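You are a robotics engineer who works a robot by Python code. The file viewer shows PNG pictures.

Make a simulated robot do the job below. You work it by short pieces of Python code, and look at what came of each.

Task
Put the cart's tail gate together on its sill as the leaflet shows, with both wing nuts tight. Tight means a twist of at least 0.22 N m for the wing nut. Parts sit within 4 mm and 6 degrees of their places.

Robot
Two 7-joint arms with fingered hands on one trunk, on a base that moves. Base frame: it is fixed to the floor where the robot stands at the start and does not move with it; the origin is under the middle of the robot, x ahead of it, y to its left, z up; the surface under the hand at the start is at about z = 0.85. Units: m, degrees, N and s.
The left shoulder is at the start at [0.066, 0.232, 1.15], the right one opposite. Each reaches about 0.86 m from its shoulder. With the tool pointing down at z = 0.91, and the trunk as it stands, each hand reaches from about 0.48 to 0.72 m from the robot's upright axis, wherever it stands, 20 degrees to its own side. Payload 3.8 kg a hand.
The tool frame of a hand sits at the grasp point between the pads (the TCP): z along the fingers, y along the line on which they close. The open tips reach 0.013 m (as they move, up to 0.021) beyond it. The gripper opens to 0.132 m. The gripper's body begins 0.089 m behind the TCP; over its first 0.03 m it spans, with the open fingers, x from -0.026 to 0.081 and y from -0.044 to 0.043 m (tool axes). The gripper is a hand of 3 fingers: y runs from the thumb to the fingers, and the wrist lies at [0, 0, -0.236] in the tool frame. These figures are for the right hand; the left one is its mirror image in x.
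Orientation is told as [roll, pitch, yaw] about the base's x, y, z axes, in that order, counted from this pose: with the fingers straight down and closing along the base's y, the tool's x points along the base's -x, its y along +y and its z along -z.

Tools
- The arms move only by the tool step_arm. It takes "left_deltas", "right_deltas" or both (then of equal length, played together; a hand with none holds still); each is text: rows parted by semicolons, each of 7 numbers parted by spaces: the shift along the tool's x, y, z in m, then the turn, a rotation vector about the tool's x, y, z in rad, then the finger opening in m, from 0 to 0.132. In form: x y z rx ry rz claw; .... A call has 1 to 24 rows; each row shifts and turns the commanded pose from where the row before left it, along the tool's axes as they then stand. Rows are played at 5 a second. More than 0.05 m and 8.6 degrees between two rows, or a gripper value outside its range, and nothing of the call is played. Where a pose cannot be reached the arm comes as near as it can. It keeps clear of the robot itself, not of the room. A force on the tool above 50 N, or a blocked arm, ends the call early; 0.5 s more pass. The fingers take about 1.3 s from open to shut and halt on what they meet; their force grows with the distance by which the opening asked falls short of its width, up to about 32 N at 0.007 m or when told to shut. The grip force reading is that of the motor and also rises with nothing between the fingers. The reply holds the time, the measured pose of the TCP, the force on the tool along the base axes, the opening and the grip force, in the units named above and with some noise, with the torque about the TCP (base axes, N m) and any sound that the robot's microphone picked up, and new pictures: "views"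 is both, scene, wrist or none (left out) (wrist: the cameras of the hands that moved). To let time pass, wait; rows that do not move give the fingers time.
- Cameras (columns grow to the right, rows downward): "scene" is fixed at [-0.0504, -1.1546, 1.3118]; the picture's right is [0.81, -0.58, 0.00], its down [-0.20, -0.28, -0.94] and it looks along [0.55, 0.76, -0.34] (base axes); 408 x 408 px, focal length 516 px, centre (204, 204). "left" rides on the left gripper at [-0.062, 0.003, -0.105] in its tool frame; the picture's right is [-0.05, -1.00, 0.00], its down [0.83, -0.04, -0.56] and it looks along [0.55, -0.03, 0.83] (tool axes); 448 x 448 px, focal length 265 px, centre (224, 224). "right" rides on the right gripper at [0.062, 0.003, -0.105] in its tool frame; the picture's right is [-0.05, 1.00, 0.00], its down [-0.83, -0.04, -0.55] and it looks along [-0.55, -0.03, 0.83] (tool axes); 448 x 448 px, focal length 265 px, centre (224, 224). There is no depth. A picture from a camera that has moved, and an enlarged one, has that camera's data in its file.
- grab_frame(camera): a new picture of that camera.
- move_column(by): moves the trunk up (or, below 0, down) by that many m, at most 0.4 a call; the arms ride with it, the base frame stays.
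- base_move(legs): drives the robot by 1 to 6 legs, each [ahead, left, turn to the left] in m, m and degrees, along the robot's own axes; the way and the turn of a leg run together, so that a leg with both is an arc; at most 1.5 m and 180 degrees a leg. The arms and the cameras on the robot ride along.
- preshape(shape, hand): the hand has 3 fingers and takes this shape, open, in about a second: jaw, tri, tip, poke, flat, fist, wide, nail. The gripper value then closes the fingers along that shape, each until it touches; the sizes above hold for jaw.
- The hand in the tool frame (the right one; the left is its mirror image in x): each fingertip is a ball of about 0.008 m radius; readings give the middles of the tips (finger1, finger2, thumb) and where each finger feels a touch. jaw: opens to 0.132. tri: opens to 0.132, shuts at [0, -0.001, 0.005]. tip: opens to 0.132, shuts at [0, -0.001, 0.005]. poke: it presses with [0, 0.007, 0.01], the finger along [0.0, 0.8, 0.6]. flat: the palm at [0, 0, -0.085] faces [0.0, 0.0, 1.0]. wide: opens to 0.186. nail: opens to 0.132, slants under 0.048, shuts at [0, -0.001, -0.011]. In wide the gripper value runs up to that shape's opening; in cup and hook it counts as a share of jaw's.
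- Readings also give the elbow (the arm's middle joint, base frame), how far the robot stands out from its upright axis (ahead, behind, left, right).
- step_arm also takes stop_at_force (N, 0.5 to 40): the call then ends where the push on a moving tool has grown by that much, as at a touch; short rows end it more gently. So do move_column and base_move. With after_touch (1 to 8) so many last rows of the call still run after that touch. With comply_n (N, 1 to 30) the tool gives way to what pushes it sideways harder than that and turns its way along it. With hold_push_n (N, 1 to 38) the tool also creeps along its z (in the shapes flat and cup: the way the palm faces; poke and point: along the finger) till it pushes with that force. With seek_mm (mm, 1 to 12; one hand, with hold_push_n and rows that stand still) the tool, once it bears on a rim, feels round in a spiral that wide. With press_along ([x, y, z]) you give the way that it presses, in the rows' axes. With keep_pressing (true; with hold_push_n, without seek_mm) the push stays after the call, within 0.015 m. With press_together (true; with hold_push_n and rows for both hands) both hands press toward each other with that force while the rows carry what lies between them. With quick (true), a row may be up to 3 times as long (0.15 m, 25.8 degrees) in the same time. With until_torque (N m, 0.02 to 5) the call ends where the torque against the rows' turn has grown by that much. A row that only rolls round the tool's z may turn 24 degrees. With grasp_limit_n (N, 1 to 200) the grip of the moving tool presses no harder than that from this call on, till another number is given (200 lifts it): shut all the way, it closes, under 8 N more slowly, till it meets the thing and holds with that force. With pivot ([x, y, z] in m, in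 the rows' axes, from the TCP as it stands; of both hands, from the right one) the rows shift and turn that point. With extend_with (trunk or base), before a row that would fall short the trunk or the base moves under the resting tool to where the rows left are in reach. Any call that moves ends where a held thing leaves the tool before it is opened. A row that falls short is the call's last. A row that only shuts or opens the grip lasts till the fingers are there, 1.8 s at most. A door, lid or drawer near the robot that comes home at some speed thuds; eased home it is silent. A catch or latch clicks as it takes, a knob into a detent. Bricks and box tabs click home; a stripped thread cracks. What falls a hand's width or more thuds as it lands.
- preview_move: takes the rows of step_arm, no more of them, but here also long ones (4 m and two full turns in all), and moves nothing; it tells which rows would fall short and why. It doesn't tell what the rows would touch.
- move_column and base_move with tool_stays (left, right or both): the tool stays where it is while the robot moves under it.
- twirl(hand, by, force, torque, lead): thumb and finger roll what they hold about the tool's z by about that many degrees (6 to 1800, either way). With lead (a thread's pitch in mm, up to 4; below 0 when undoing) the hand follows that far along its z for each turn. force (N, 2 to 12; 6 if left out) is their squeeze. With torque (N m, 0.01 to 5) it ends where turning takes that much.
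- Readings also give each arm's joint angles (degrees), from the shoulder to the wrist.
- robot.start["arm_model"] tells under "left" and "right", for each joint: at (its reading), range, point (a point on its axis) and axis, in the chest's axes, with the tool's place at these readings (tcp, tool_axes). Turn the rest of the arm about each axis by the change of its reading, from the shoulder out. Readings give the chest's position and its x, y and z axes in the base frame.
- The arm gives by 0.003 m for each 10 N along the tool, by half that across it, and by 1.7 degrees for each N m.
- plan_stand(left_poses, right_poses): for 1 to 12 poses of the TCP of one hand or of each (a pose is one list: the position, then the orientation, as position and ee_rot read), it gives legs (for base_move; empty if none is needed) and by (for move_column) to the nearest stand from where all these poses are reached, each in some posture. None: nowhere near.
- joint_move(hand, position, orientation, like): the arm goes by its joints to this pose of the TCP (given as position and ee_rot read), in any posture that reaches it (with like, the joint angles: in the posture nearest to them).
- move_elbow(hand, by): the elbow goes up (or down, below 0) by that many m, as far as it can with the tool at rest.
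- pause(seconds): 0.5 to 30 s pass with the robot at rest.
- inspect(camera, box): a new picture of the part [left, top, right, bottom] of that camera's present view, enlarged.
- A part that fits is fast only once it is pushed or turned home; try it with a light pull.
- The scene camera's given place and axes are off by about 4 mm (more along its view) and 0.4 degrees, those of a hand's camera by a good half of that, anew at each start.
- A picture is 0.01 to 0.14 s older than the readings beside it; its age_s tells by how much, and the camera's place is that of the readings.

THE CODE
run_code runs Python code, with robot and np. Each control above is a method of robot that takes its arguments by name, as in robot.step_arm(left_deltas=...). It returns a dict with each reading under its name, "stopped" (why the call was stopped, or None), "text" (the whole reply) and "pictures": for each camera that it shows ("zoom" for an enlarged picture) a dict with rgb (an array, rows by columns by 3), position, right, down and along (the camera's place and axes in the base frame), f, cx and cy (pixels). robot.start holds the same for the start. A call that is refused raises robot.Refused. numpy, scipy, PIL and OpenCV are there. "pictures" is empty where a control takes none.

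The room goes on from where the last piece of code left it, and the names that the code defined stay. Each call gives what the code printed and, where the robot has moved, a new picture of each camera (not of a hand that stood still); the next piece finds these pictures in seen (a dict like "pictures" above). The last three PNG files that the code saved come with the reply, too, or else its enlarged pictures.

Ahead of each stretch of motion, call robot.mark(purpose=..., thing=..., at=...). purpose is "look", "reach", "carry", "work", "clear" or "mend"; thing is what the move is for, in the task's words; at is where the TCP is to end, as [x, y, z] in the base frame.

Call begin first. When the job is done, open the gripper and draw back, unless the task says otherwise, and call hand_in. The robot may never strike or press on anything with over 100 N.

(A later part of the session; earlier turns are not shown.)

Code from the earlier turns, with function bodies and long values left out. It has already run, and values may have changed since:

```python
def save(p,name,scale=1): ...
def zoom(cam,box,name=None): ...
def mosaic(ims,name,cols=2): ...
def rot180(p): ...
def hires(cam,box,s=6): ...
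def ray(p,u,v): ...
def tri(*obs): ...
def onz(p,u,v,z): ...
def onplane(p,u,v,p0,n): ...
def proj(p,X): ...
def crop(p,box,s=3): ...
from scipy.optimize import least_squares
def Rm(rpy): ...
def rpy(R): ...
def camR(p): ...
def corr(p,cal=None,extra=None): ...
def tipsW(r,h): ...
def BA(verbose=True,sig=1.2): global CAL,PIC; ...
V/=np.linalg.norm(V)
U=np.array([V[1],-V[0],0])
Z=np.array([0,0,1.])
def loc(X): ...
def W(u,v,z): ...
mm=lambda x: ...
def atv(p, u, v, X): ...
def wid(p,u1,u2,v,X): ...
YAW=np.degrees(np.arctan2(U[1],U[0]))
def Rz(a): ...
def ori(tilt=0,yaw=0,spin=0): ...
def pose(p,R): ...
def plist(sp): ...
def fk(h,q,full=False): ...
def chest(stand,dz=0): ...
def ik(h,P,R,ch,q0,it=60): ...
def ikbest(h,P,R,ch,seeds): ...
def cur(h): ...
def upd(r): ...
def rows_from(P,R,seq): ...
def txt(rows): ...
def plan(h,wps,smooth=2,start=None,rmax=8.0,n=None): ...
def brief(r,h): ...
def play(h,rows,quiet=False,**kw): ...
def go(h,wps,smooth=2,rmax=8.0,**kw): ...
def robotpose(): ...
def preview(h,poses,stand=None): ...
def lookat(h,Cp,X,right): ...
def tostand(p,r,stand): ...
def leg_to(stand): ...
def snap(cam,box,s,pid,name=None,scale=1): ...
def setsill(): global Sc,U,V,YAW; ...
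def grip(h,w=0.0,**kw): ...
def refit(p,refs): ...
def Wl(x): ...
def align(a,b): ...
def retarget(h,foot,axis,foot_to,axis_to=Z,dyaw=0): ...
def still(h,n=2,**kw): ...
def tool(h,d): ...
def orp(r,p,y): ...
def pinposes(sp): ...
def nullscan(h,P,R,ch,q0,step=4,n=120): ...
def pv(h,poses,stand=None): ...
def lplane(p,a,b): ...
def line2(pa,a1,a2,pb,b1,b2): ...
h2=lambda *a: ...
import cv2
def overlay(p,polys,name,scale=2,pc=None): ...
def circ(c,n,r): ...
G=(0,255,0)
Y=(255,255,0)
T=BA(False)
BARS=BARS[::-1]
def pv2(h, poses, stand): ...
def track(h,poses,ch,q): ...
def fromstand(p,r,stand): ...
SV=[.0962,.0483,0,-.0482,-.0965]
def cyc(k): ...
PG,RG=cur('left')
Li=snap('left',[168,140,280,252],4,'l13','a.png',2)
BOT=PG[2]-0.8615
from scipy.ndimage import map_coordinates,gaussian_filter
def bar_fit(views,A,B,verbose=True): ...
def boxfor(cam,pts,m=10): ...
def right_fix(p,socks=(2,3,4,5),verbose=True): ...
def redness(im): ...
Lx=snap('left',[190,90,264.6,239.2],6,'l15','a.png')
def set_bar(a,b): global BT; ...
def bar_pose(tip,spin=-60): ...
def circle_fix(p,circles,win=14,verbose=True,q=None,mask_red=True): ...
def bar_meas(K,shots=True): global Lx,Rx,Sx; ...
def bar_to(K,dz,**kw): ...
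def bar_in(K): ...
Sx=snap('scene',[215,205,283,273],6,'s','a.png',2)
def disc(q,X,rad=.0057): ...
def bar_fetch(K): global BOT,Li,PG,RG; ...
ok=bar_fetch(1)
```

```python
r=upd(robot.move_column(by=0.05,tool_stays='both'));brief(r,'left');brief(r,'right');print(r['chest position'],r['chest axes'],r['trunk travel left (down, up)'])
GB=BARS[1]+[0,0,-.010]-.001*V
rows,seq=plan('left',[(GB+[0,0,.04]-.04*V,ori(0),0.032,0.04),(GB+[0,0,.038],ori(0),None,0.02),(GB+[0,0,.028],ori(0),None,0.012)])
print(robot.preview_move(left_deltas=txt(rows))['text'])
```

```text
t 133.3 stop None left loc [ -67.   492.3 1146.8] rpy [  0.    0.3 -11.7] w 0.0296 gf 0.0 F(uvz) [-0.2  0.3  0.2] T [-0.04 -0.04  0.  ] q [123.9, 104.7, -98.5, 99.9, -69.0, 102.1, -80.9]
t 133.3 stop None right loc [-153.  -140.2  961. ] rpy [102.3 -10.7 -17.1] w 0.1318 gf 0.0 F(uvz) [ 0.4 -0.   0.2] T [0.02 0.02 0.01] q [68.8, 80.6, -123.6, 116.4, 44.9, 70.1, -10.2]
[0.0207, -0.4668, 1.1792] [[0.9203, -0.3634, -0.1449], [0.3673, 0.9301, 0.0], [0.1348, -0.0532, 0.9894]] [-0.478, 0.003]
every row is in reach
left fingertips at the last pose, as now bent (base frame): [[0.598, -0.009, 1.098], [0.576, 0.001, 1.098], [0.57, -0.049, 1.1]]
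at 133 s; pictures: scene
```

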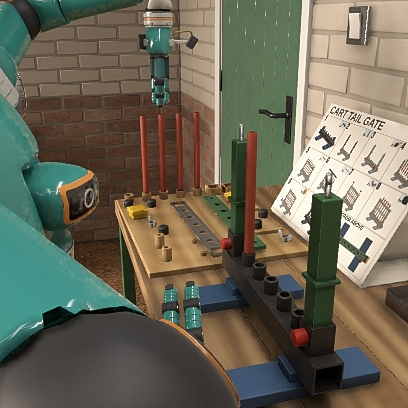

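```python
def fell(r): return any('out of reach' in k for k in r)
def bar_grab(K):
    global Li,PG,RG,BOT
    Li=snap('left',[168,120,280,232],4,'l14');q=corr(Li);b=disc(q,BARS[K]);print(b)
    if b is None: save(Li,'b.png',2);return False
    x=onz(q,*b[1],1.0852);print('bar at',mm(loc(x)),mm(loc(BARS[K])))
    GB=x+[0,0,-.010]-.001*V
    r=go('left',[(GB+[0,0,.012],ori(0),0.03,0.012),(GB+[0,0,.005],None,0.028,0.006)],smooth=1,quiet=True)
    P,R=cur('left');d=GB-P;print(mm(Rz(-YAW)@d))
    r=play('left',[list(R.T@d)+[0,0,0,0.024],[0,0,0,0,0,0,0.0]]);print(r['left_fingertips'])
    PG,RG=cur('left');BOT=PG[2]-0.8618
    return 'left_touch' in r and len(r['left_touch'])==3
r=play('left',rows)
ok=(not fell(r)) and bar_grab(1);print(ok)
def bar_carry(K):
    global BT
    ub=loc(BARS[K])[0];s=1 if ub>0 else -1;SK=T['s%d'%(K+1)]
    robot.mark(purpose='carry',thing='bar %d'%(K+1),at=[float(x) for x in W(0,SV[K],1.139)])
    BT=(BT[0]*BOT/BT[0][2],BT[1])
    Ph,Rh=bar_pose(SK+[0,0,.020])
    rows,seq=plan('left',[(PG+[0,0,.025],RG,None,0.012),(PG+[0,0,.05],RG,None,0.025),(W(ub*.7+.02*s,.45,1.15),ori(0,0,-20),None,0.04),(W(.055*s,.18,1.185),Rh,None,0.045),(Ph+.05*s*U+[0,0,.004],Rh,None,0.035),(Ph+[0,0,.004],Rh,None,0.02),(Ph,Rh,None,0.005)],smooth=1.5)
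    P,R=cur('left');t=robot.preview_move(left_deltas=txt(rows_from(P,R,seq[1::2]+seq[-1:])))['text']
    if 'every row' not in t: print(t);return False
    r=play('left',rows);return not fell(r) and not r['stopped']
if ok: ok=bar_carry(1)
if ok: tip,ax=bar_meas(1)
```

```text
t 135.2 stop None left loc [ -82.3  643.5 1104. ] rpy [0.1 0.  0.1] w 0.0296 gf 0.0 F(uvz) [ 0.6  0.6 -0.6] T [-0.    0.03 -0.03] q [113.2, 110.0, -100.3, 80.4, -74.7, 97.5, -96.9]
    left joints allow a turn about the tool's z of : [70.0, -270.0]
(np.float64(0.0006864163389796052), array([228.8234, 290.749 ]), np.float64(0.005082129836615944))
bar at [ -82.6  645.  1085.2] [ -81.9  645.3 1085.2]
[-0.3 -2.  -4.8]
t 137.9 stop None left loc [ -83.3  643.5 1074.2] rpy [ 0.1 -0.1  0.1] w 0.0071 gf 20.1 F(uvz) [-0.4  0.4  0.2] T [ 0.01 -0.02  0.  ] q [109.9, 110.7, -102.0, 82.7, -74.0, 92.3, -96.7]
    left_touch : [[-0.0073, 0.0058, 0.005], [0.0063, 0.008, 0.0051], [0.0003, -0.0036, 0.003]]
    left joints allow a turn about the tool's z of : [70.0, -260.0]
[[-0.0123, 0.0086, 0.0044], [0.0114, 0.0111, 0.0054], [-0.0002, -0.0106, 0.0032]]
True
t 142.8 stop None left loc [  -4.1   44.4 1184.7] rpy [  3.   -0.2 -60. ] w 0.006 gf 19.8 F(uvz) [ 0.2  0.4 -1.5] T [-0.02 -0.02 -0.02] q [128.7, 41.7, -85.4, 83.7, -59.3, 93.9, -80.3]
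    left_touch : [[-0.0069, 0.006, 0.0048], [0.0074, 0.0087, 0.0043], [0.001, -0.0032, 0.0031]]
    left joints allow a turn about the tool's z of : [100.0, -290.0]
  fix left [-3.4  2.7] n 75 dr -0.5 rms 0.19
  fix scene [0.1 0.9] n 48 dr -0.2 rms 0.08
  scene 0 w 0
  left 12 w 16.6
  rms 0.0
tip [ 13.   12.1 968.9] lean [ 2.39 -3.68]
at 143 s; pictures: scene, left, a.png
```

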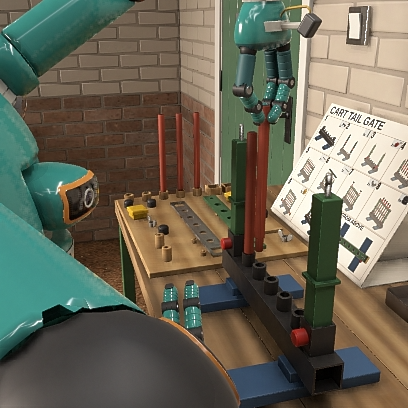

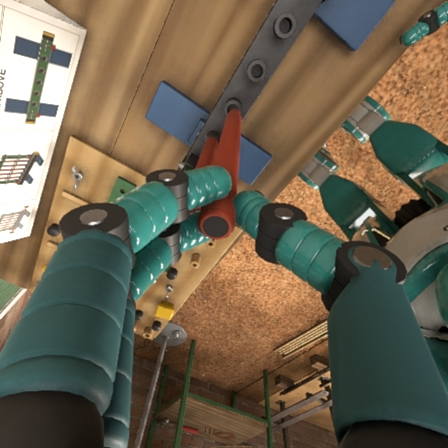

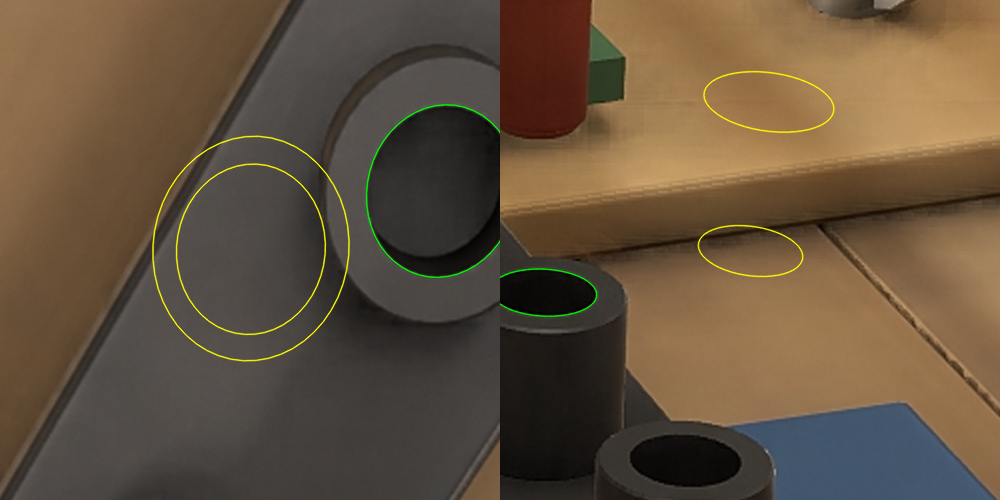

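```python
BT0=(np.array([0.0011,-0.0063,0.214]),np.array([-0.0032,0.0492,-0.9988]));BT=(BT0[0]*BOT/.214,BT0[1])
def side_edges(q,A,B,fr,win,rad=.008):
    red=redness(q['rgb']);out=[];ax=(B-A)/np.linalg.norm(B-A);o=q['position']
    for f in fr:
        X=A+(B-A)*f;d=X-o;nn=np.cross(d,ax);nn/=np.linalg.norm(nn);sc_=q['f']/(d@q['along'])
        t=proj(q,X+ax*.002)-proj(q,X);t/=np.linalg.norm(t)
        for sg in (1,-1):
            e=proj(q,X+sg*rad*nn);n=np.array([-t[1],t[0]]);n*=np.sign(n@(e-proj(q,X)));m=int(.0015*sc_*4)
            s=np.arange(-(win+.0015)*sc_,(win+.0015)*sc_,.25);uv=e+s[:,None]*n
            if uv.min()<1 or uv[:,0].max()>red.shape[1]-2 or uv[:,1].max()>red.shape[0]-2: continue
            pr=map_coordinates(red,[uv[:,1]-.5,uv[:,0]-.5],order=1);g=-np.gradient(pr);g2=g.copy();g2[:m]=0;g2[-m:]=0;j=np.argmax(g2)
            if j<m or j>=len(s)-m or pr[:j-6].min(initial=1)<.27 or pr[j+8:j+m+1].max(initial=0)>.25: continue
            w=np.clip(g[j-4:j+5],0,None)**2;ss=(s[j-4:j+5]*w).sum()/w.sum();out.append((ray(q,*(e+ss*n)),sg))
    return out
def bar_fit(views,A,B,verbose=True):
    for win in (.005,.0015):
        E=[];cnt=[]
        for q,fr in views: e=side_edges(q,A,B,fr,win);E+=e;cnt.append((sum(x[1]>0 for x in e),sum(x[1]<0 for x in e)))
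        def res(x):
            a=A+[x[0],x[1],0];b=B+[x[2],x[3],0];ax=(b-a)/np.linalg.norm(b-a);r=[]
            for (o,d),sg in E: n=np.cross(d,ax);r.append(((o-a)@n/np.linalg.norm(n)-sg*.00805)*1000)
            return np.append(r,x*20)
        s=least_squares(res,np.zeros(4),x_scale=.001,loss='soft_l1',f_scale=.15);A,B=A+[s.x[0],s.x[1],0],B+[s.x[2],s.x[3],0]
    if verbose: print('  edges',cnt,'rms',np.round(np.sqrt(np.mean(s.fun**2)),2))
    assert min(sum(c) for c in cnt)>=5
    return A,B
tip,ax=bar_meas(1,False);print(BT)
```

```text
fix left [-3.4  2.7] n 75 dr -0.5 rms 0.19
  fix scene [0.1 0.9] n 48 dr -0.2 rms 0.08
  edges [(23, 0), (8, 17)] rms 0.11
tip [ -2.4  46.7 972.2] lean [0.49 0.52]
(array([ 0.0019, -0.0085,  0.2123]), array([ 0.    ,  0.0643, -0.9979]))
at 143 s; pictures: a.png
```

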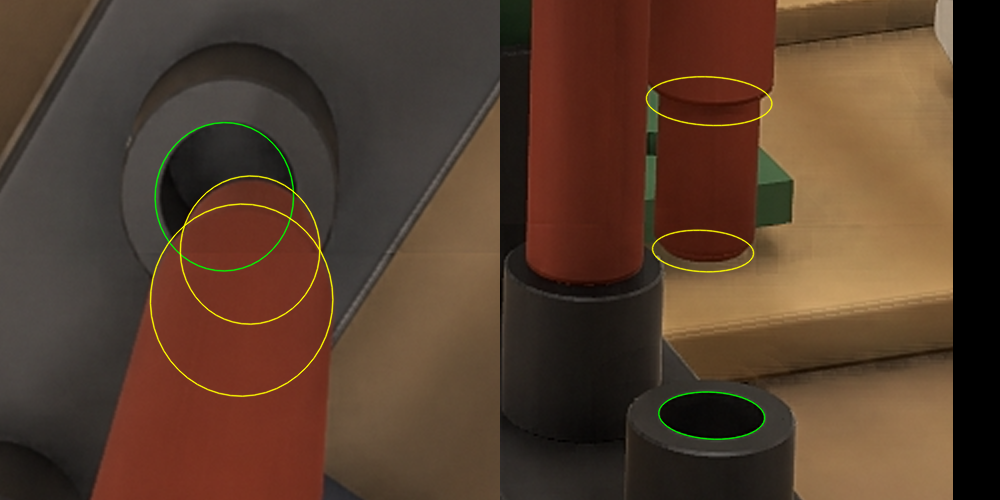

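```python
def bar_set(K):
    SK=T['s%d'%(K+1)]
    r=bar_to(K,.004);tip,ax=bar_meas(K)
    e=np.linalg.norm((tip-SK)[:2]);print('off',round(e*1000,1))
    if e>.0025: return False
    r=bar_in(K);z=cur('left')[0][2]-BOT;print('tip z',z)
    if z>.929: return False
    robot.mark(purpose='work',thing='bar %d'%(K+1),at=[float(x) for x in cur('left')[0]])
    r=still('left',3,hold_push_n=7,press_along=tool('left',-Z));print('tip z',cur('left')[0][2]-BOT)
    return True
ok=bar_set(1);print(ok)
```

```text
t 144.4 stop None left loc [  -2.5   43.4 1164.5] rpy [  3.8  -0.1 -60. ] w 0.006 gf 19.8 F(uvz) [-0.7  0.9 -1.3] T [-0.03 -0.   -0.01] q [127.2, 41.6, -86.0, 86.1, -61.2, 91.6, -78.9]
    left_touch : [[-0.007, 0.0063, 0.0049], [0.0074, 0.0094, 0.0052], [0.0008, -0.0039, 0.0033]]
    left joints allow a turn about the tool's z of : [100.0, -280.0]
  fix left [5.3 3.8] n 35 dr -0.1 rms 0.22
  fix scene [0.1 0.9] n 37 dr -0.3 rms 0.09
  edges [(23, 23), (12, 17)] rms 0.14
tip [  1.8  47.4 952.1] lean [-0.12 -0.09]
off 1.8
t 146.5 stop None left loc [  -4.8   44.9 1138.7] rpy [  3.8  -0.2 -60. ] w 0.0064 gf 20.2 F(uvz) [ 0.7 -0.2  1.5] T [-0.02  0.    0.04] q [125.1, 41.9, -86.7, 89.7, -63.1, 88.7, -76.8]
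    left_touch : [[-0.0074, 0.006, 0.0052], [0.007, 0.0076, 0.0042], [0.0, -0.0044, 0.0035]]
    left joints allow a turn about the tool's z of : [100.0, -280.0]
tip z 0.9263
t 147.2 stop None left loc [  -4.9   44.3 1138.3] rpy [  3.7  -0.2 -60. ] w 0.0069 gf 19.7 F(uvz) [0.6 0.4 6.6] T [ 0.08 -0.    0.01] q [125.0, 41.9, -86.6, 89.7, -63.2, 88.6, -76.8]
    left_mean force : [-0.03, 0.53, 4.88]
    left_touch : [[-0.0072, 0.0059, 0.0046], [0.008, 0.0072, 0.0037], [0.0013, -0.0041, 0.0033]]
    right_mean force : [-0.03, 0.41, 0.31]
    left joints allow a turn about the tool's z of : [100.0, -280.0]
tip z 0.9259000000000001
True
at 147 s; pictures: scene, left, a.png
```

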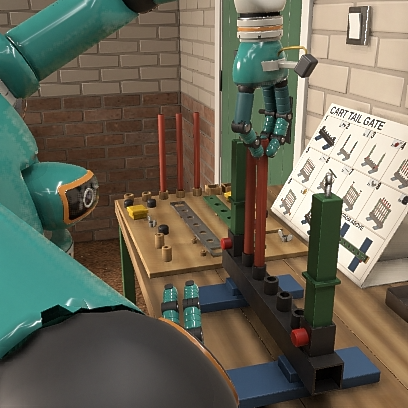

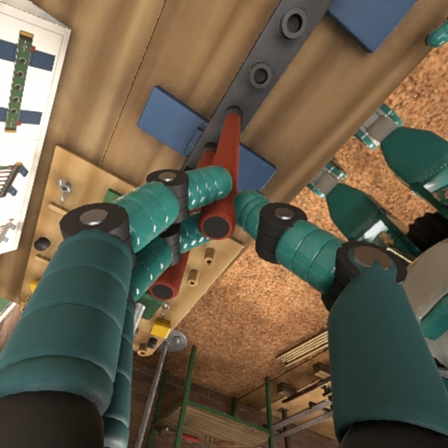

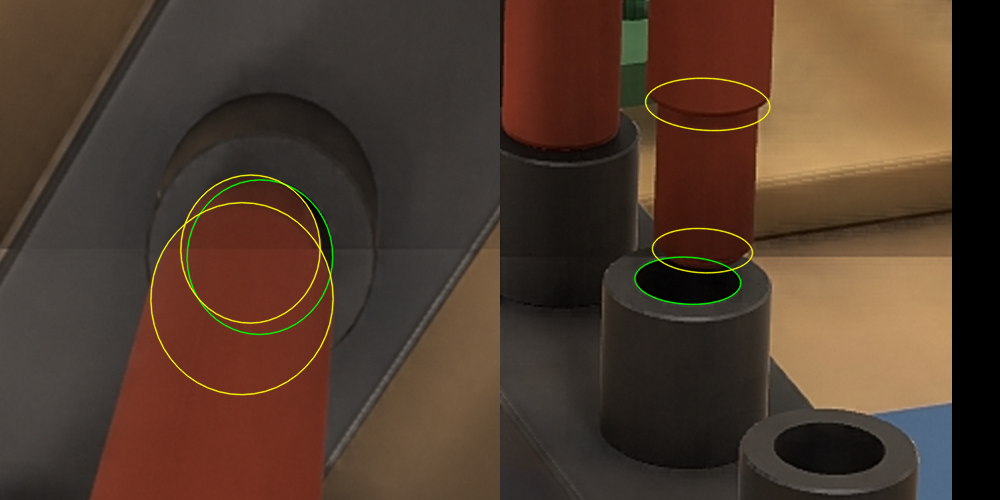

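```python
def bar_fetch(K):
    r=grip('left',0.026,quiet=True);P,R=cur('left');GB=BARS[K]+[0,0,-.010]-.001*V;ub=loc(GB)[0]
    robot.mark(purpose='reach',thing='bar %d'%(K+1),at=[float(x) for x in GB])
    rows,seq=plan('left',[(P+[0,0,.048],R,None,0.022),(W(ub*.3,.22,1.18),ori(0,0,-35),0.032,0.045),(GB+[0,0,.045]-.03*V,ori(0),None,0.045),(GB+[0,0,.042],ori(0),None,0.02),(GB+[0,0,.03],ori(0),None,0.012)])
    t=robot.preview_move(left_deltas=txt(rows[:24]))['text']
    if 'every row' not in t: print(t);return False
    r=play('left',rows);return not fell(r) and not r['stopped']
def bar_all(K):
    global BT
    if not bar_fetch(K): return 'fetch'
    if not bar_grab(K): return 'grab'
    BT=(np.array([.0015,-.0075,.213]),np.array([-.0015,.057,-.9984]))
    if not bar_carry(K): return 'carry'
    tip,ax=bar_meas(K)
    if np.linalg.norm((tip-T['s%d'%(K+1)])[:2])>.009: return 'measure'
    if not bar_set(K): return 'set'
    return 'done'
print(bar_all(2))
```

```text
t 153.6 stop None left loc [ -34.8  644.9 1099.3] rpy [ 0.1  0.3 -0.1] w 0.0319 gf 0.0 F(uvz) [-0.1  0.1  0.4] T [-0.02  0.02  0.02] q [107.7, 100.3, -98.7, 68.9, -72.7, 95.5, -99.9]
    left joints allow a turn about the tool's z of : [70.0, -270.0]
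(np.float64(0.0011773156654406672), array([233.6064, 315.1176]), np.float64(0.004990422558402552))
bar at [ -35.3  645.4 1085.2] [ -35.9  646.5 1085.3]
[-1.4 -1.1 -5.5]
t 156.8 stop None left loc [ -35.3  644.3 1076.1] rpy [-0.1 -0.2 -0.2] w 0.0072 gf 15.3 F(uvz) [-0.3  0.8 -0.4] T [ 0.02 -0.05 -0.01] q [104.9, 101.6, -99.3, 72.1, -71.9, 91.2, -99.1]
    left_touch : [[-0.0074, 0.0087, 0.0044], [0.0051, 0.0054, 0.0036], [-0.001, -0.0052, 0.0031]]
    left joints allow a turn about the tool's z of : [70.0, -270.0]
[[-0.0119, 0.0101, 0.0049], [0.0118, 0.0063, 0.0038], [0.0005, -0.0124, 0.0033]]
t 162.9 stop None left loc [  -3.    -5.2 1182.1] rpy [  3.2  -0.3 -59.9] w 0.0048 gf 20.2 F(uvz) [-0.   0.3 -1.3] T [0.02 0.01 0.03] q [130.7, 33.5, -86.5, 75.9, -58.2, 93.3, -79.8]
    left_touch : [[-0.0076, 0.0086, 0.0052], [0.0057, 0.0036, 0.0035], [-0.0019, -0.0025, 0.0026]]
    left joints allow a turn about the tool's z of : [100.0, -280.0]
  fix left [-2.   6.9] n 79 dr -0.4 rms 0.38
  fix scene [0.4 0.6] n 48 dr -0.2 rms 0.07
  edges [(23, 13), (11, 17)] rms 0.13
tip [ -5.1   0.7 967.8] lean [ 1.88 -1.05]
t 164.3 stop None left loc [  -3.8   -1.5 1166.6] rpy [  4.1  -1.7 -59.9] w 0.0048 gf 20.3 F(uvz) [-0.6  0.7 -2.1] T [0.02 0.01 0.  ] q [129.7, 35.4, -86.9, 81.2, -60.2, 89.7, -77.3]
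    left_touch : [[-0.0083, 0.0085, 0.0041], [0.0057, 0.004, 0.003], [-0.0008, -0.0034, 0.0026]]
    left joints allow a turn about the tool's z of : [100.0, -280.0]
  fix left [3.4 4.6] n 32 dr -0.3 rms 0.24
  fix scene [0.4 0.6] n 38 dr -0.3 rms 0.12
  edges [(23, 23), (15, 17)] rms 0.15
tip [  1.9  -1.2 952.3] lean [-0.29  0.5 ]
off 2.2
t 166.4 stop None left loc [  -6.2    1.1 1139.7] rpy [  4.1  -1.7 -59.9] w 0.0043 gf 19.9 F(uvz) [ 0.6 -0.2  1.7] T [0.02 0.02 0.03] q [127.6, 36.0, -87.6, 85.2, -62.1, 86.6, -75.2]
    left_touch : [[-0.0084, 0.0089, 0.0042], [0.0058, 0.0042, 0.0033], [-0.0008, -0.0029, 0.0023]]
    left joints allow a turn about the tool's z of : [100.0, -280.0]
tip z 0.9253999999999999
t 167.4 stop None left loc [  -6.     1.3 1139.1] rpy [  4.3  -1.9 -59.8] w 0.0042 gf 20.1 F(uvz) [ 0.2 -0.   7.2] T [-0.03 -0.02  0.01] q [127.5, 36.1, -87.6, 85.4, -62.3, 86.4, -75.0]
    left_mean force : [-0.07, -0.35, 4.55]
    left_touch : [[-0.008, 0.0083, 0.0032], [0.0067, 0.0048, 0.0023], [-0.0015, -0.0028, 0.0035]]
    right_mean force : [0.07, -0.17, -0.1]
    left joints allow a turn about the tool's z of : [100.0, -280.0]
tip z 0.9248
done
at 167 s; pictures: scene, left, a.png
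```

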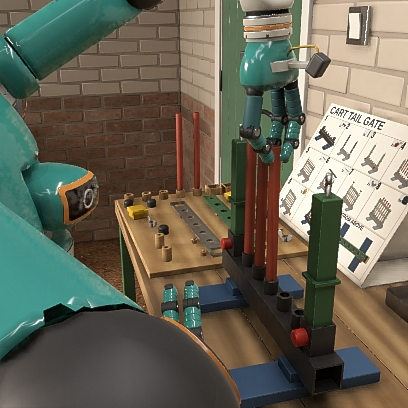

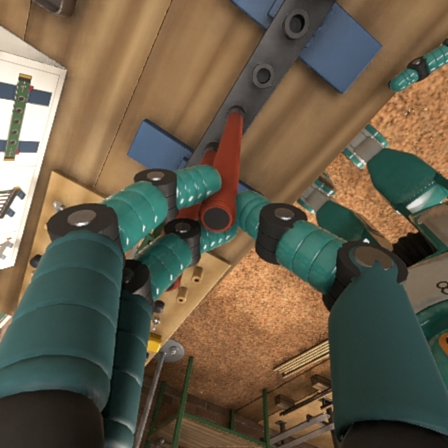

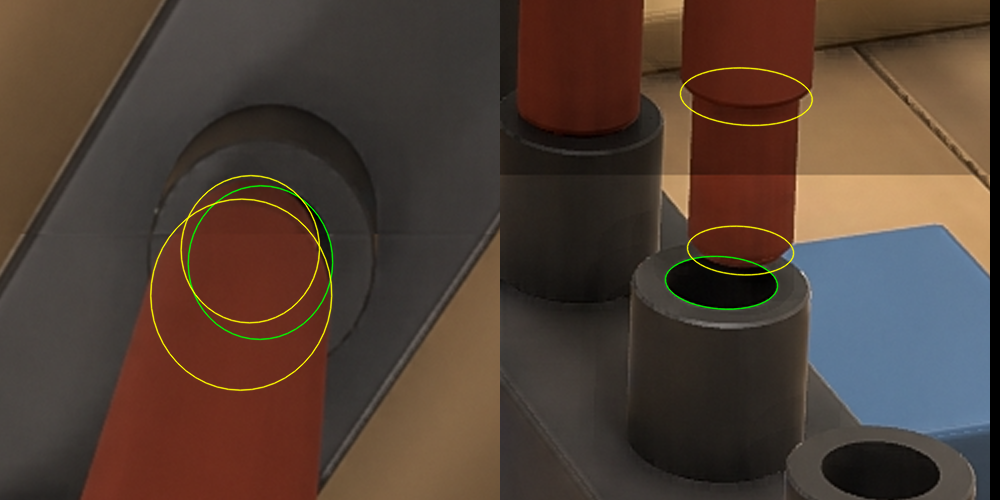

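```python
print(bar_all(3))
```

```text
t 174.3 stop None left loc [  10.7  646.2 1100.2] rpy [-0.  -0.1 -0.1] w 0.0306 gf 0.1 F(uvz) [ 0.8 -0.4 -0.5] T [ 0.01 -0.01  0.  ] q [110.0, 91.6, -103.3, 56.5, -69.8, 94.7, -104.0]
    left joints allow a turn about the tool's z of : [70.0, -280.0]
(np.float64(0.0003177907985502992), array([225.4757, 304.8975]), np.float64(0.005020612441890102))
bar at [  10.1  647.7 1085.2] [   9.9  647.6 1085.3]
[-1.4  1.5 -4.1]
t 177.4 stop None left loc [  10.   647.6 1074.9] rpy [ 0.1 -0.1 -0.1] w 0.0078 gf 20.2 F(uvz) [-0.6 -0.4 -0.2] T [ 0.   -0.03  0.  ] q [107.0, 92.5, -103.4, 58.9, -69.0, 91.1, -103.4]
    left_touch : [[-0.0063, 0.008, 0.0044], [0.0056, 0.0051, 0.0035], [-0.0001, -0.0034, 0.0035]]
    left joints allow a turn about the tool's z of : [70.0, -280.0]
[[-0.012, 0.0121, 0.0045], [0.0124, 0.0063, 0.0026], [-0.0001, -0.0094, 0.0028]]
t 183.5 stop None left loc [  -5.5  -50.7 1186.6] rpy [  3.   -0.6 -59.8] w 0.0066 gf 20.4 F(uvz) [-0.  -0.2 -0.7] T [-0.03 -0.01  0.03] q [131.7, 25.3, -85.4, 66.6, -58.3, 94.7, -79.9]
    left_touch : [[-0.0076, 0.0086, 0.0035], [0.0059, 0.0044, 0.004], [-0.0011, -0.0039, 0.003]]
    left joints allow a turn about the tool's z of : [90.0, -280.0]
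  fix left [-5.8  0.2] n 62 dr -0.5 rms 0.1
  fix scene [0.5 0.6] n 48 dr -0.2 rms 0.05
  edges [(23, 23), (8, 17)] rms 0.2
tip [  0.4 -52.9 973.5] lean [-0.02  1.2 ]
t 185.2 stop None left loc [  -4.7  -49.8 1162.8] rpy [  3.7   0.8 -59.8] w 0.0066 gf 19.9 F(uvz) [-0.9 -0.4 -1.7] T [-0.02 -0.02  0.01] q [130.2, 24.7, -86.4, 68.9, -59.5, 93.4, -78.5]
    left_touch : [[-0.008, 0.0089, 0.0038], [0.0067, 0.0052, 0.004], [-0.0011, -0.0037, 0.0025]]
    left joints allow a turn about the tool's z of : [100.0, -280.0]
  fix left [-1.2 12.4] n 56 dr 0.5 rms 0.6
  fix scene [0.6 0.7] n 30 dr -0.3 rms 0.08
  edges [(23, 23), (14, 17)] rms 0.18
tip [ -1.5 -45.7 949.7] lean [ 0.22 -0.62]
off 2.9
set
at 185 s; pictures: scene, left, a.png
```

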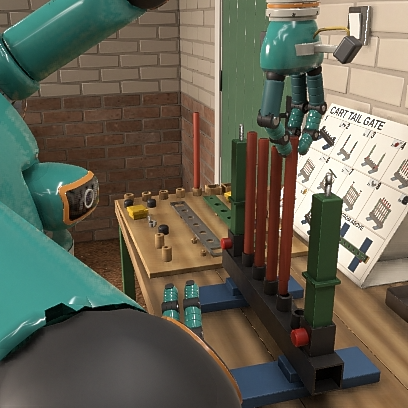

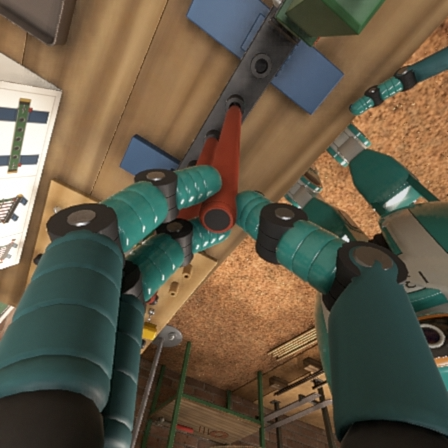

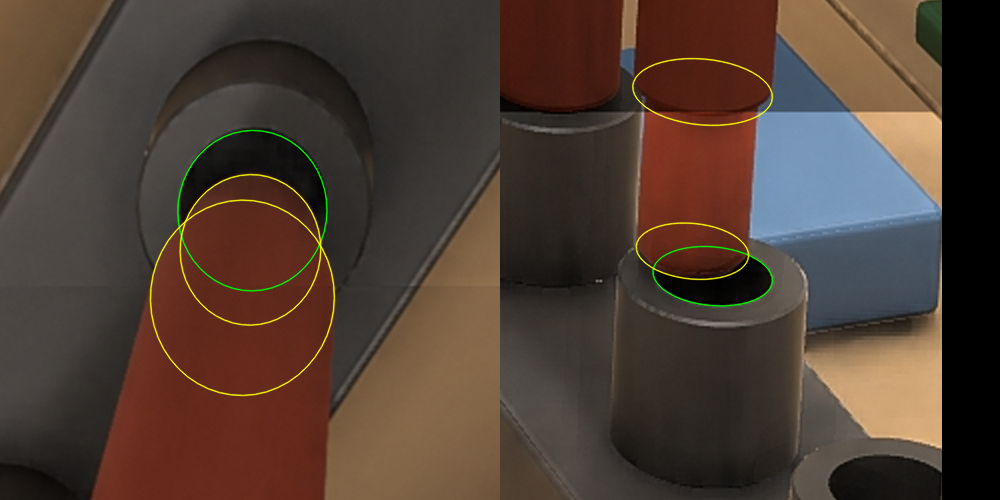

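```python
K=3;SK=T['s4'];P,R=cur('left');d=SK-tip if False else SK-(P+R@BT[0]);d[2]=0
r=go('left',[(P+d*.85,None,None,0.003)],smooth=0.5);tip,ax=bar_meas(K);e=np.linalg.norm((tip-SK)[:2]);print(e)
def bar_fin(K):
    r=bar_in(K);z=cur('left')[0][2]-BOT;print('tip z',z)
    if z>.929: return False
    robot.mark(purpose='work',thing='bar %d'%(K+1),at=[float(x) for x in cur('left')[0]])
    r=still('left',3,hold_push_n=7,press_along=tool('left',-Z));print('tip z',cur('left')[0][2]-BOT);return True
if e<.002: print(bar_fin(K))
```

```text
t 186.0 stop None left loc [  -2.8  -51.8 1162.2] rpy [  3.7   0.8 -59.8] w 0.0065 gf 20.0 F(uvz) [-0.2  0.2 -0.7] T [-0.03 -0.01 -0.01] q [130.2, 24.1, -86.4, 67.8, -59.5, 93.6, -78.9]
    left_touch : [[-0.0083, 0.0087, 0.0046], [0.0068, 0.0056, 0.0037], [-0.0003, -0.0036, 0.0028]]
    left joints allow a turn about the tool's z of : [90.0, -280.0]
  fix left [-2.6  3.6] n 32 dr -0.8 rms 0.06
  fix scene [0.5 0.7] n 29 dr -0.3 rms 0.09
  edges [(23, 23), (14, 17)] rms 0.17
tip [  0.1 -49.2 949.1] lean [ 0.14 -0.45]
0.0009836347966063982
t 187.4 stop stopped in row 4 (left hand): the force on the tool changed by as much as was asked; the commanded pose now lies on the row's line, as far along as the tool got left loc [  -1.5  -51.2 1162. ] rpy [  3.7   0.8 -59.8] w 0.0054 gf 20.1 F(uvz) [-0.2 -0.4  0.5] T [-0.02  0.02  0.  ] q [129.9, 24.1, -86.4, 67.7, -59.8, 93.6, -79.1]
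    left_touch : [[-0.0077, 0.0088, 0.0053], [0.0063, 0.0058, 0.004], [-0.0012, -0.0039, 0.003]]
    left joints allow a turn about the tool's z of : [90.0, -280.0]
    stopped in row 4 (left hand) : the force on the tool changed by as much as was asked; the commanded pose now lies on the row's line, as far along as the tool got
tip z 0.9489
False
at 187 s; pictures: scene, a.png
```

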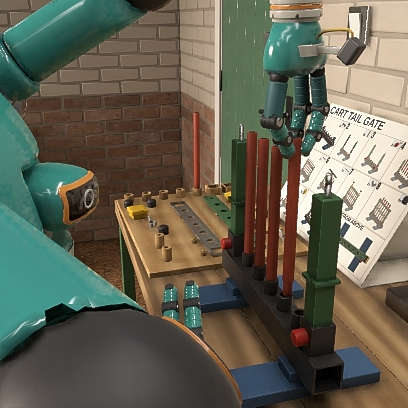

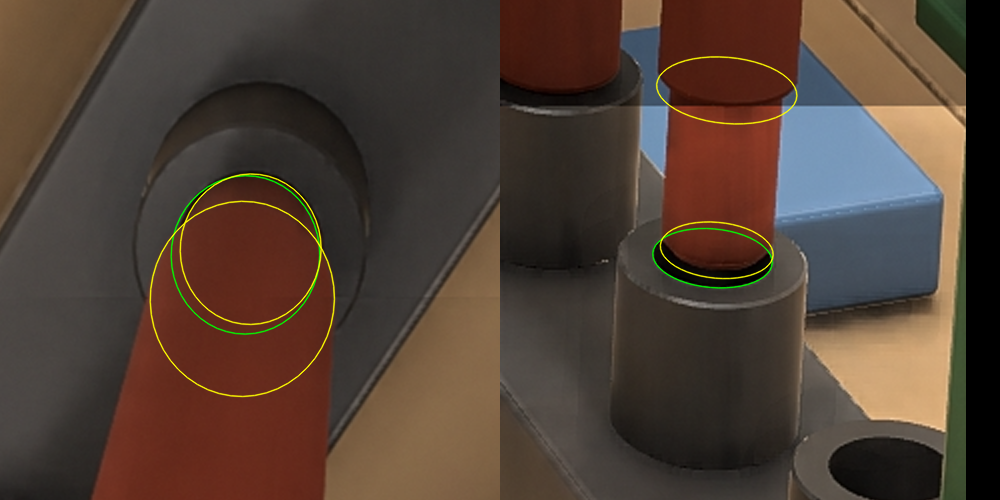

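```python
def bar_fit(views,A,B,verbose=True):
    for win in (.005,.0015):
        E=[];cnt=[]
        for k,(q,fr) in enumerate(views): e=side_edges(q,A,B,fr,win);E+=[x+(k,) for x in e];cnt.append((sum(x[1]>0 for x in e),sum(x[1]<0 for x in e)))
        def res(x):
            a=A+[x[0],x[1],0];b=B+[x[2],x[3],0];ax=(b-a)/np.linalg.norm(b-a);r=[]
            for (o,d),sg,k in E: n=np.cross(d,ax);r.append(((o-a)@n/np.linalg.norm(n)-sg*(.00805+x[4+k]))*1000)
            return np.concatenate([r,x[:4]*10,x[4:]*1000])
        s=least_squares(res,np.zeros(4+len(views)),x_scale=.001,loss='soft_l1',f_scale=.15);A,B=A+[s.x[0],s.x[1],0],B+[s.x[2],s.x[3],0]
    if verbose: print('  edges',cnt,'rms',np.round(np.sqrt(np.mean(s.fun**2)),2),'dr',mm(s.x[4:]))
    assert min(sum(c) for c in cnt)>=5
    return A,B
tip,ax=bar_meas(3);print(mm(loc(SK)))
Rx=snap('right',[150,215,224.6,289.6],6,'r4','b.png',2)
```

```text
fix left [-0.9  7.4] n 33 dr -0.0 rms 0.25
  fix scene [0.9 0.6] n 21 dr -0.0 rms 0.06
  edges [(23, 23), (16, 17)] rms 0.08 dr [-0.2  0.1]
tip [  3.2 -49.7 948.9] lean [-0.12  0.01]
[  0.1 -48.2 947.5]
at 187 s; pictures: a.png, b.png
```

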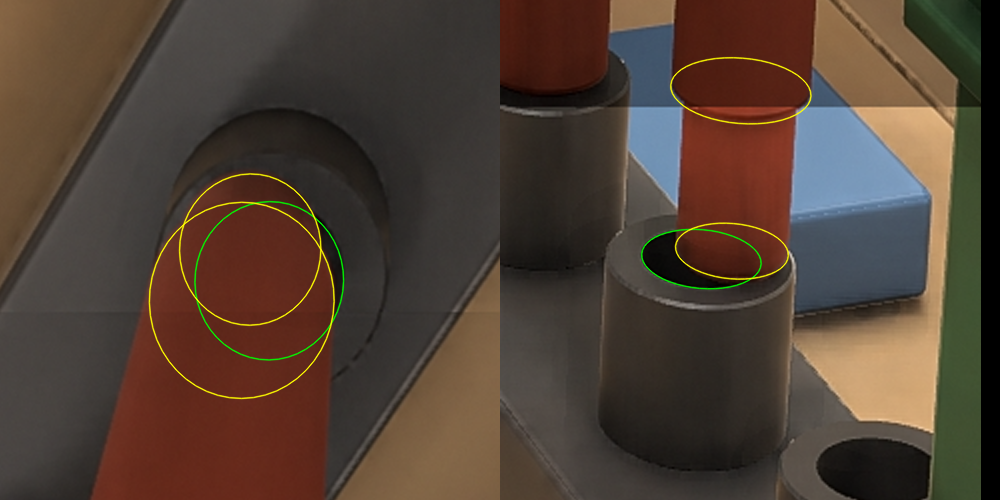

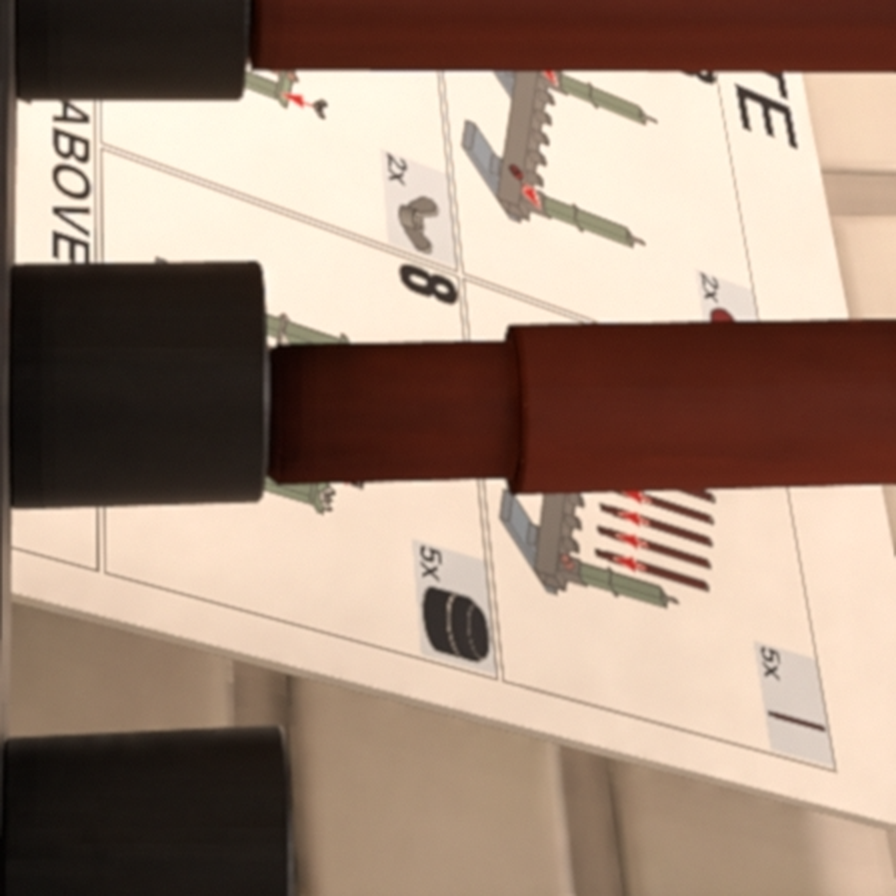

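```python
robot.mark(purpose='mend',thing='bar 4',at=[float(x) for x in W(-.004,-.05,1.139)])
P,R=cur('left');d=SK-tip;d[2]=0
r=go('left',[(P+[0,0,.004],None,None,0.004),(P+d+[0,0,.012],None,None,0.005),(P+d+[0,0,.005],None,None,0.004)],smooth=0.3);tip,ax=bar_meas(K);e=np.linalg.norm((tip-SK)[:2]);print(e)
if e<.002:
    robot.mark(purpose='carry',thing='bar 4',at=[float(x) for x in W(-.004,-.05,1.139)])
    def bar_in(K):
        P,R=cur('left');tip=P+R@BT[0];SK=T['s%d'%(K+1)];d=SK-tip;d[2]=0;dz=tip[2]-.9255;h=max(.002,tip[2]-.9485)
        return go('left',[(P+d-[0,0,h],None,None,0.003),(P+d-[0,0,h+.005],None,None,0.003),(P+d-[0,0,dz+.001],None,None,0.004)],smooth=0.5,stop_at_force=7)
    print(bar_fin(K))
```

```text
t 188.6 stop None left loc [  -6.3  -48.7 1164.8] rpy [  3.7   0.8 -59.8] w 0.0054 gf 20.2 F(uvz) [-0.6  0.2 -1.5] T [ 0.04  0.   -0.01] q [130.4, 24.6, -85.9, 68.6, -59.5, 93.9, -78.4]
    left_touch : [[-0.0084, 0.0089, 0.005], [0.0057, 0.005, 0.0038], [0.0001, -0.0036, 0.0026]]
    left joints allow a turn about the tool's z of : [100.0, -280.0]
  fix left [-2.5  9.3] n 55 dr 0.3 rms 0.36
  fix scene [0.6 0.6] n 38 dr -0.3 rms 0.09
  edges [(23, 23), (10, 17)] rms 0.06 dr [-0.2  0.1]
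tip [ -0.5 -47.6 951.7] lean [-0.37 -0.2 ]
0.0008288404892338523
t 190.7 stop None left loc [  -4.5  -49.8 1139.6] rpy [  3.7   0.8 -59.8] w 0.0054 gf 19.9 F(uvz) [-0.2  0.2 -1.7] T [-0.03  0.01 -0.02] q [128.2, 24.8, -86.7, 71.4, -61.1, 91.2, -77.0]
    left_touch : [[-0.0081, 0.0086, 0.0053], [0.0065, 0.0047, 0.004], [-0.0012, -0.0039, 0.0025]]
    left joints allow a turn about the tool's z of : [100.0, -280.0]
tip z 0.9265
t 191.7 stop None left loc [  -5.1  -49.1 1137.8] rpy [  3.7   0.7 -59.8] w 0.0053 gf 19.8 F(uvz) [-0.8  1.3  6.5] T [ 0.03 -0.03  0.  ] q [128.0, 24.8, -86.7, 71.7, -61.3, 90.9, -76.8]
    left_mean force : [0.28, -0.27, 5.53]
    left_touch : [[-0.0084, 0.0098, 0.0043], [0.0066, 0.0043, 0.0041], [-0.0007, -0.0049, 0.0026]]
    right_mean force : [-0.26, 0.19, 0.13]
    left joints allow a turn about the tool's z of : [100.0, -280.0]
tip z 0.9247
True
at 192 s; pictures: scene, left, a.png
```

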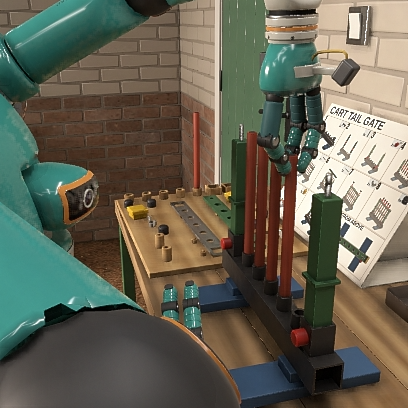

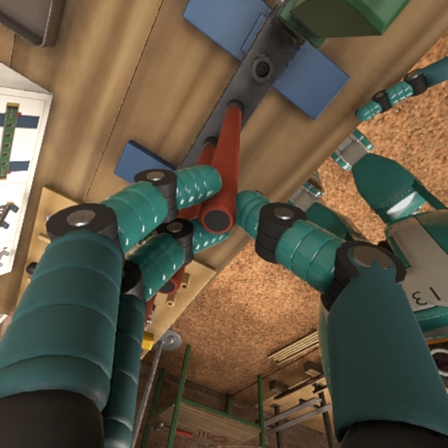

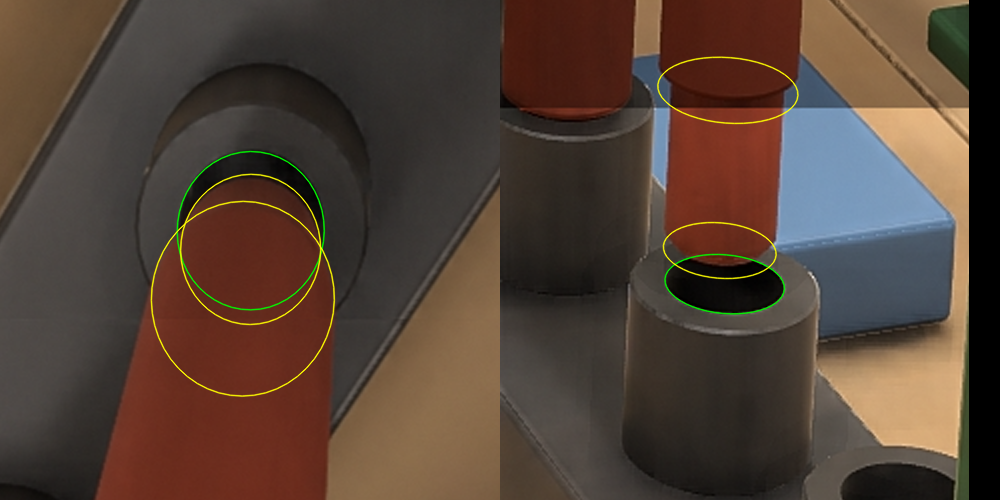

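```python
def bar_carry(K):
    global BT
    ub=loc(BARS[K])[0];s=1 if ub>0 else -1;SK=T['s%d'%(K+1)]
    robot.mark(purpose='carry',thing='bar %d'%(K+1),at=[float(x) for x in W(0,SV[K],1.139)])
    BT=(BT[0]*BOT/BT[0][2],BT[1])
    Ph,Rh=bar_pose(SK+[0,0,.020])
    rows,seq=plan('left',[(PG+[0,0,.025],RG,None,0.012),(PG+[0,0,.05],RG,None,0.025),(W(.055,.45,1.15),ori(0,0,-20),None,0.04),(W(.05*s,.18,1.18),Rh,None,0.045),(Ph+.045*s*U+[0,0,.002]+.01*V,Rh,None,0.04),(Ph+[0,0,.007],Rh,None,0.02),(Ph,Rh,None,0.005)],smooth=1.5)
    P,R=cur('left');t=robot.preview_move(left_deltas=txt(rows_from(P,R,seq[1::2]+seq[-1:])))['text']
    if 'every row' not in t: print(t);return False
    r=play('left',rows);return not fell(r) and not r['stopped']
K=4;ok=bar_fetch(K) and bar_grab(K)
if ok:
    BT=(np.array([.0015,-.0075,.213]),np.array([-.0015,.06,-.9984]));ok=bar_carry(K)
if ok: tip,ax=bar_meas(K)
```

```text
t 198.6 stop None left loc [  58.1  647.5 1096.8] rpy [-0.5  0.  -0.3] w 0.0305 gf 0.0 F(uvz) [-0.4  0.  -0.7] T [ 0.   -0.01 -0.01] q [104.7, 78.5, -98.9, 34.4, -69.4, 97.5, -112.5]
    left joints allow a turn about the tool's z of : [60.0, -290.0]
(np.float64(0.0011750545299314271), array([225.1358, 319.8696]), np.float64(0.004990103610855244))
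bar at [  55.2  647.7 1085.2] [  56.   648.7 1085.3]
[ 0.4  0.9 -8.7]
t 201.2 stop None left loc [  54.   645.4 1073.4] rpy [ 0.  -0.3  0.2] w 0.0074 gf 20.0 F(uvz) [ 0.7  0.1 -0.4] T [0.02 0.02 0.  ] q [102.4, 81.5, -98.6, 41.6, -69.1, 93.5, -108.7]
    left_touch : [[-0.0074, 0.008, 0.0046], [0.0052, 0.0069, 0.0052], [-0.0006, -0.0051, 0.0041]]
    left joints allow a turn about the tool's z of : [60.0, -280.0]
[[-0.012, 0.012, 0.0047], [0.0116, 0.01, 0.0051], [-0.0005, -0.0105, 0.003]]
t 207.7 stop None left loc [  -2.4 -100.  1178.7] rpy [  3.3   0.1 -60. ] w 0.0066 gf 19.7 F(uvz) [ 0.7  0.7 -0.8] T [-0.02 -0.01 -0.01] q [131.9, 14.3, -85.2, 52.7, -59.1, 96.9, -82.9]
    left_touch : [[-0.0085, 0.0086, 0.0049], [0.0056, 0.0064, 0.0039], [-0.0004, -0.0027, 0.0028]]
    left joints allow a turn about the tool's z of : [90.0, -280.0]
  fix left [-5.4  5.7] n 16 dr -0.2 rms 0.13
  fix scene [0.4 0.2] n 39 dr -0.1 rms 0.06
  edges [(0, 0), (11, 17)] rms 0.04 dr [-0. -0.]
Traceback (most recent call last):
  File "code92", line 15, in <module>
    if ok: tip,ax=bar_meas(K)
                  ~~~~~~~~^^^
  File "code78", line 28, in bar_meas
    a,b=bar_fit([(sq,np.linspace(.02,.9,23)),(lq,np.linspace(.02,.6,17))],A,B);tip,ax=set_bar(a,b);print('tip',mm(loc(tip)),'lean',np.round(np.degrees(Rz(-YAW)@ax)[:2],2))
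        ~~~~~~~^^^^^^^^^^^^^^^^^^^^^^^^^^^^^^^^^^^^^^^^^^^^^^^^^^^^^^^^^^^^^^^
  File "code90", line 12, in bar_fit
    assert min(sum(c) for c in cnt)>=5
           ^^^^^^^^^^^^^^^^^^^^^^^^^^^
AssertionError
at 208 s; pictures: scene, left, 554_zoom.png, 555_zoom.png, 556_zoom.png
```

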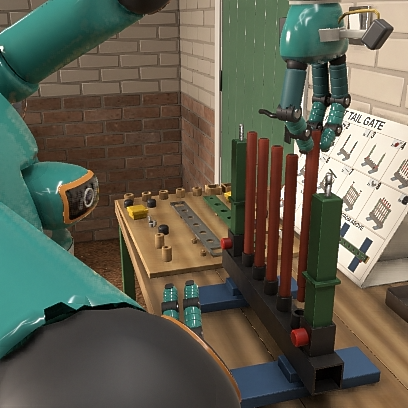

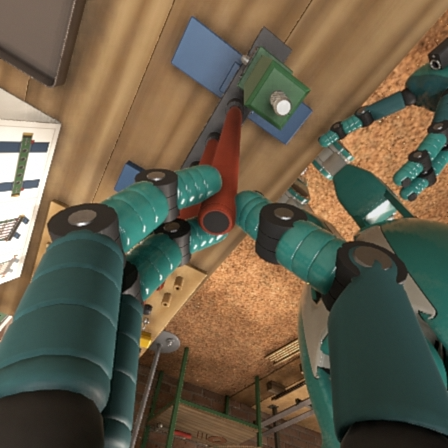

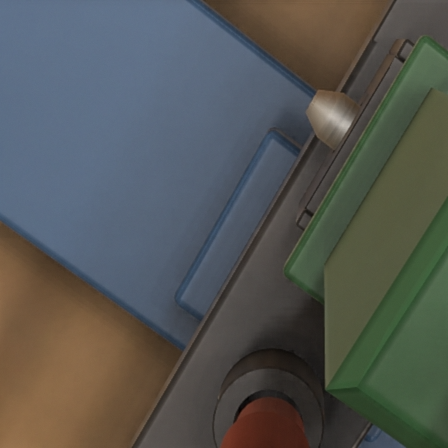

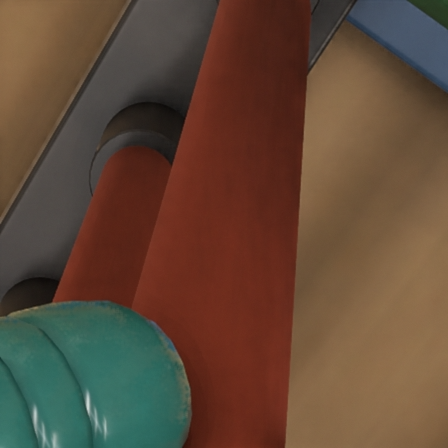

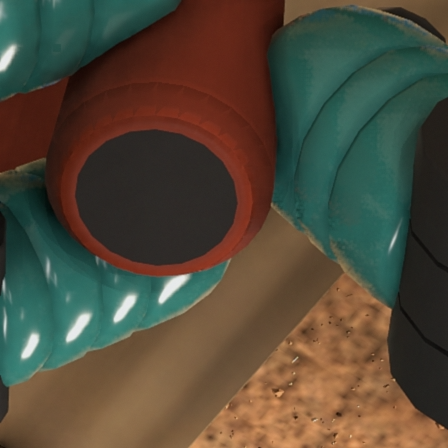

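```python
def bar_meas5(K=4):
    global Sx,Rx,Lx
    P,R=cur('left');tip=P+R@BT[0];ax=R@BT[1];A=tip+.024*ax;B=tip+.19*ax
    Lx=snap('left',[190,40,264.6,264],6,'l15');Rx=snap('right',[130,215,354,327],4,'r4');Sx=snap('scene',[265,270,333,338],6,'s')
    cs=[(T['s5'],.0069,1)];lq=circle_fix(Lx,cs+[(T['s5'],.0115,-1)]);rq=right_fix(Rx,socks=(5,));sq=circle_fix(Sx,cs,win=4)
    a,b=bar_fit([(rq,np.linspace(.02,.9,23)),(lq,np.linspace(.02,.6,17))],A,B);tip,ax=set_bar(a,b);print('tip',mm(loc(tip)),'lean',np.round(np.degrees(Rz(-YAW)@ax)[:2],2))
    ims=[]
    for p,q in ((Lx,lq),(Sx,sq),(Rx,rq)):
        im=overlay(p,[(circ(T['s5'],Z,.0069),G),(circ(T['s5'],Z,.0115),G),(circ(tip,ax,.0065),Y),(circ(tip+.023*ax,ax,.008),Y)],'tmp.png',2,q);c=(proj(q,tip)*2).astype(int);ims.append(im[max(0,c[1]-250):c[1]+250,max(0,c[0]-220):c[0]+220])
    import os;os.remove('tmp.png');mosaic(ims,'a.png',3);return tip,ax
tip,ax=bar_meas5()
```

```text
fix left [-5.2  6.1] n 10 dr -0.2 rms 0.26
  right fix [-1.5 -1.3 -1.2] 6.1
  fix scene [0.5 0.2] n 38 dr -0.2 rms 0.06
  edges [(23, 23), (11, 17)] rms 0.08 dr [-0.6 -0.1]
tip [  1.  -99.1 967. ] lean [0.74 0.  ]
at 208 s; pictures: a.png
```

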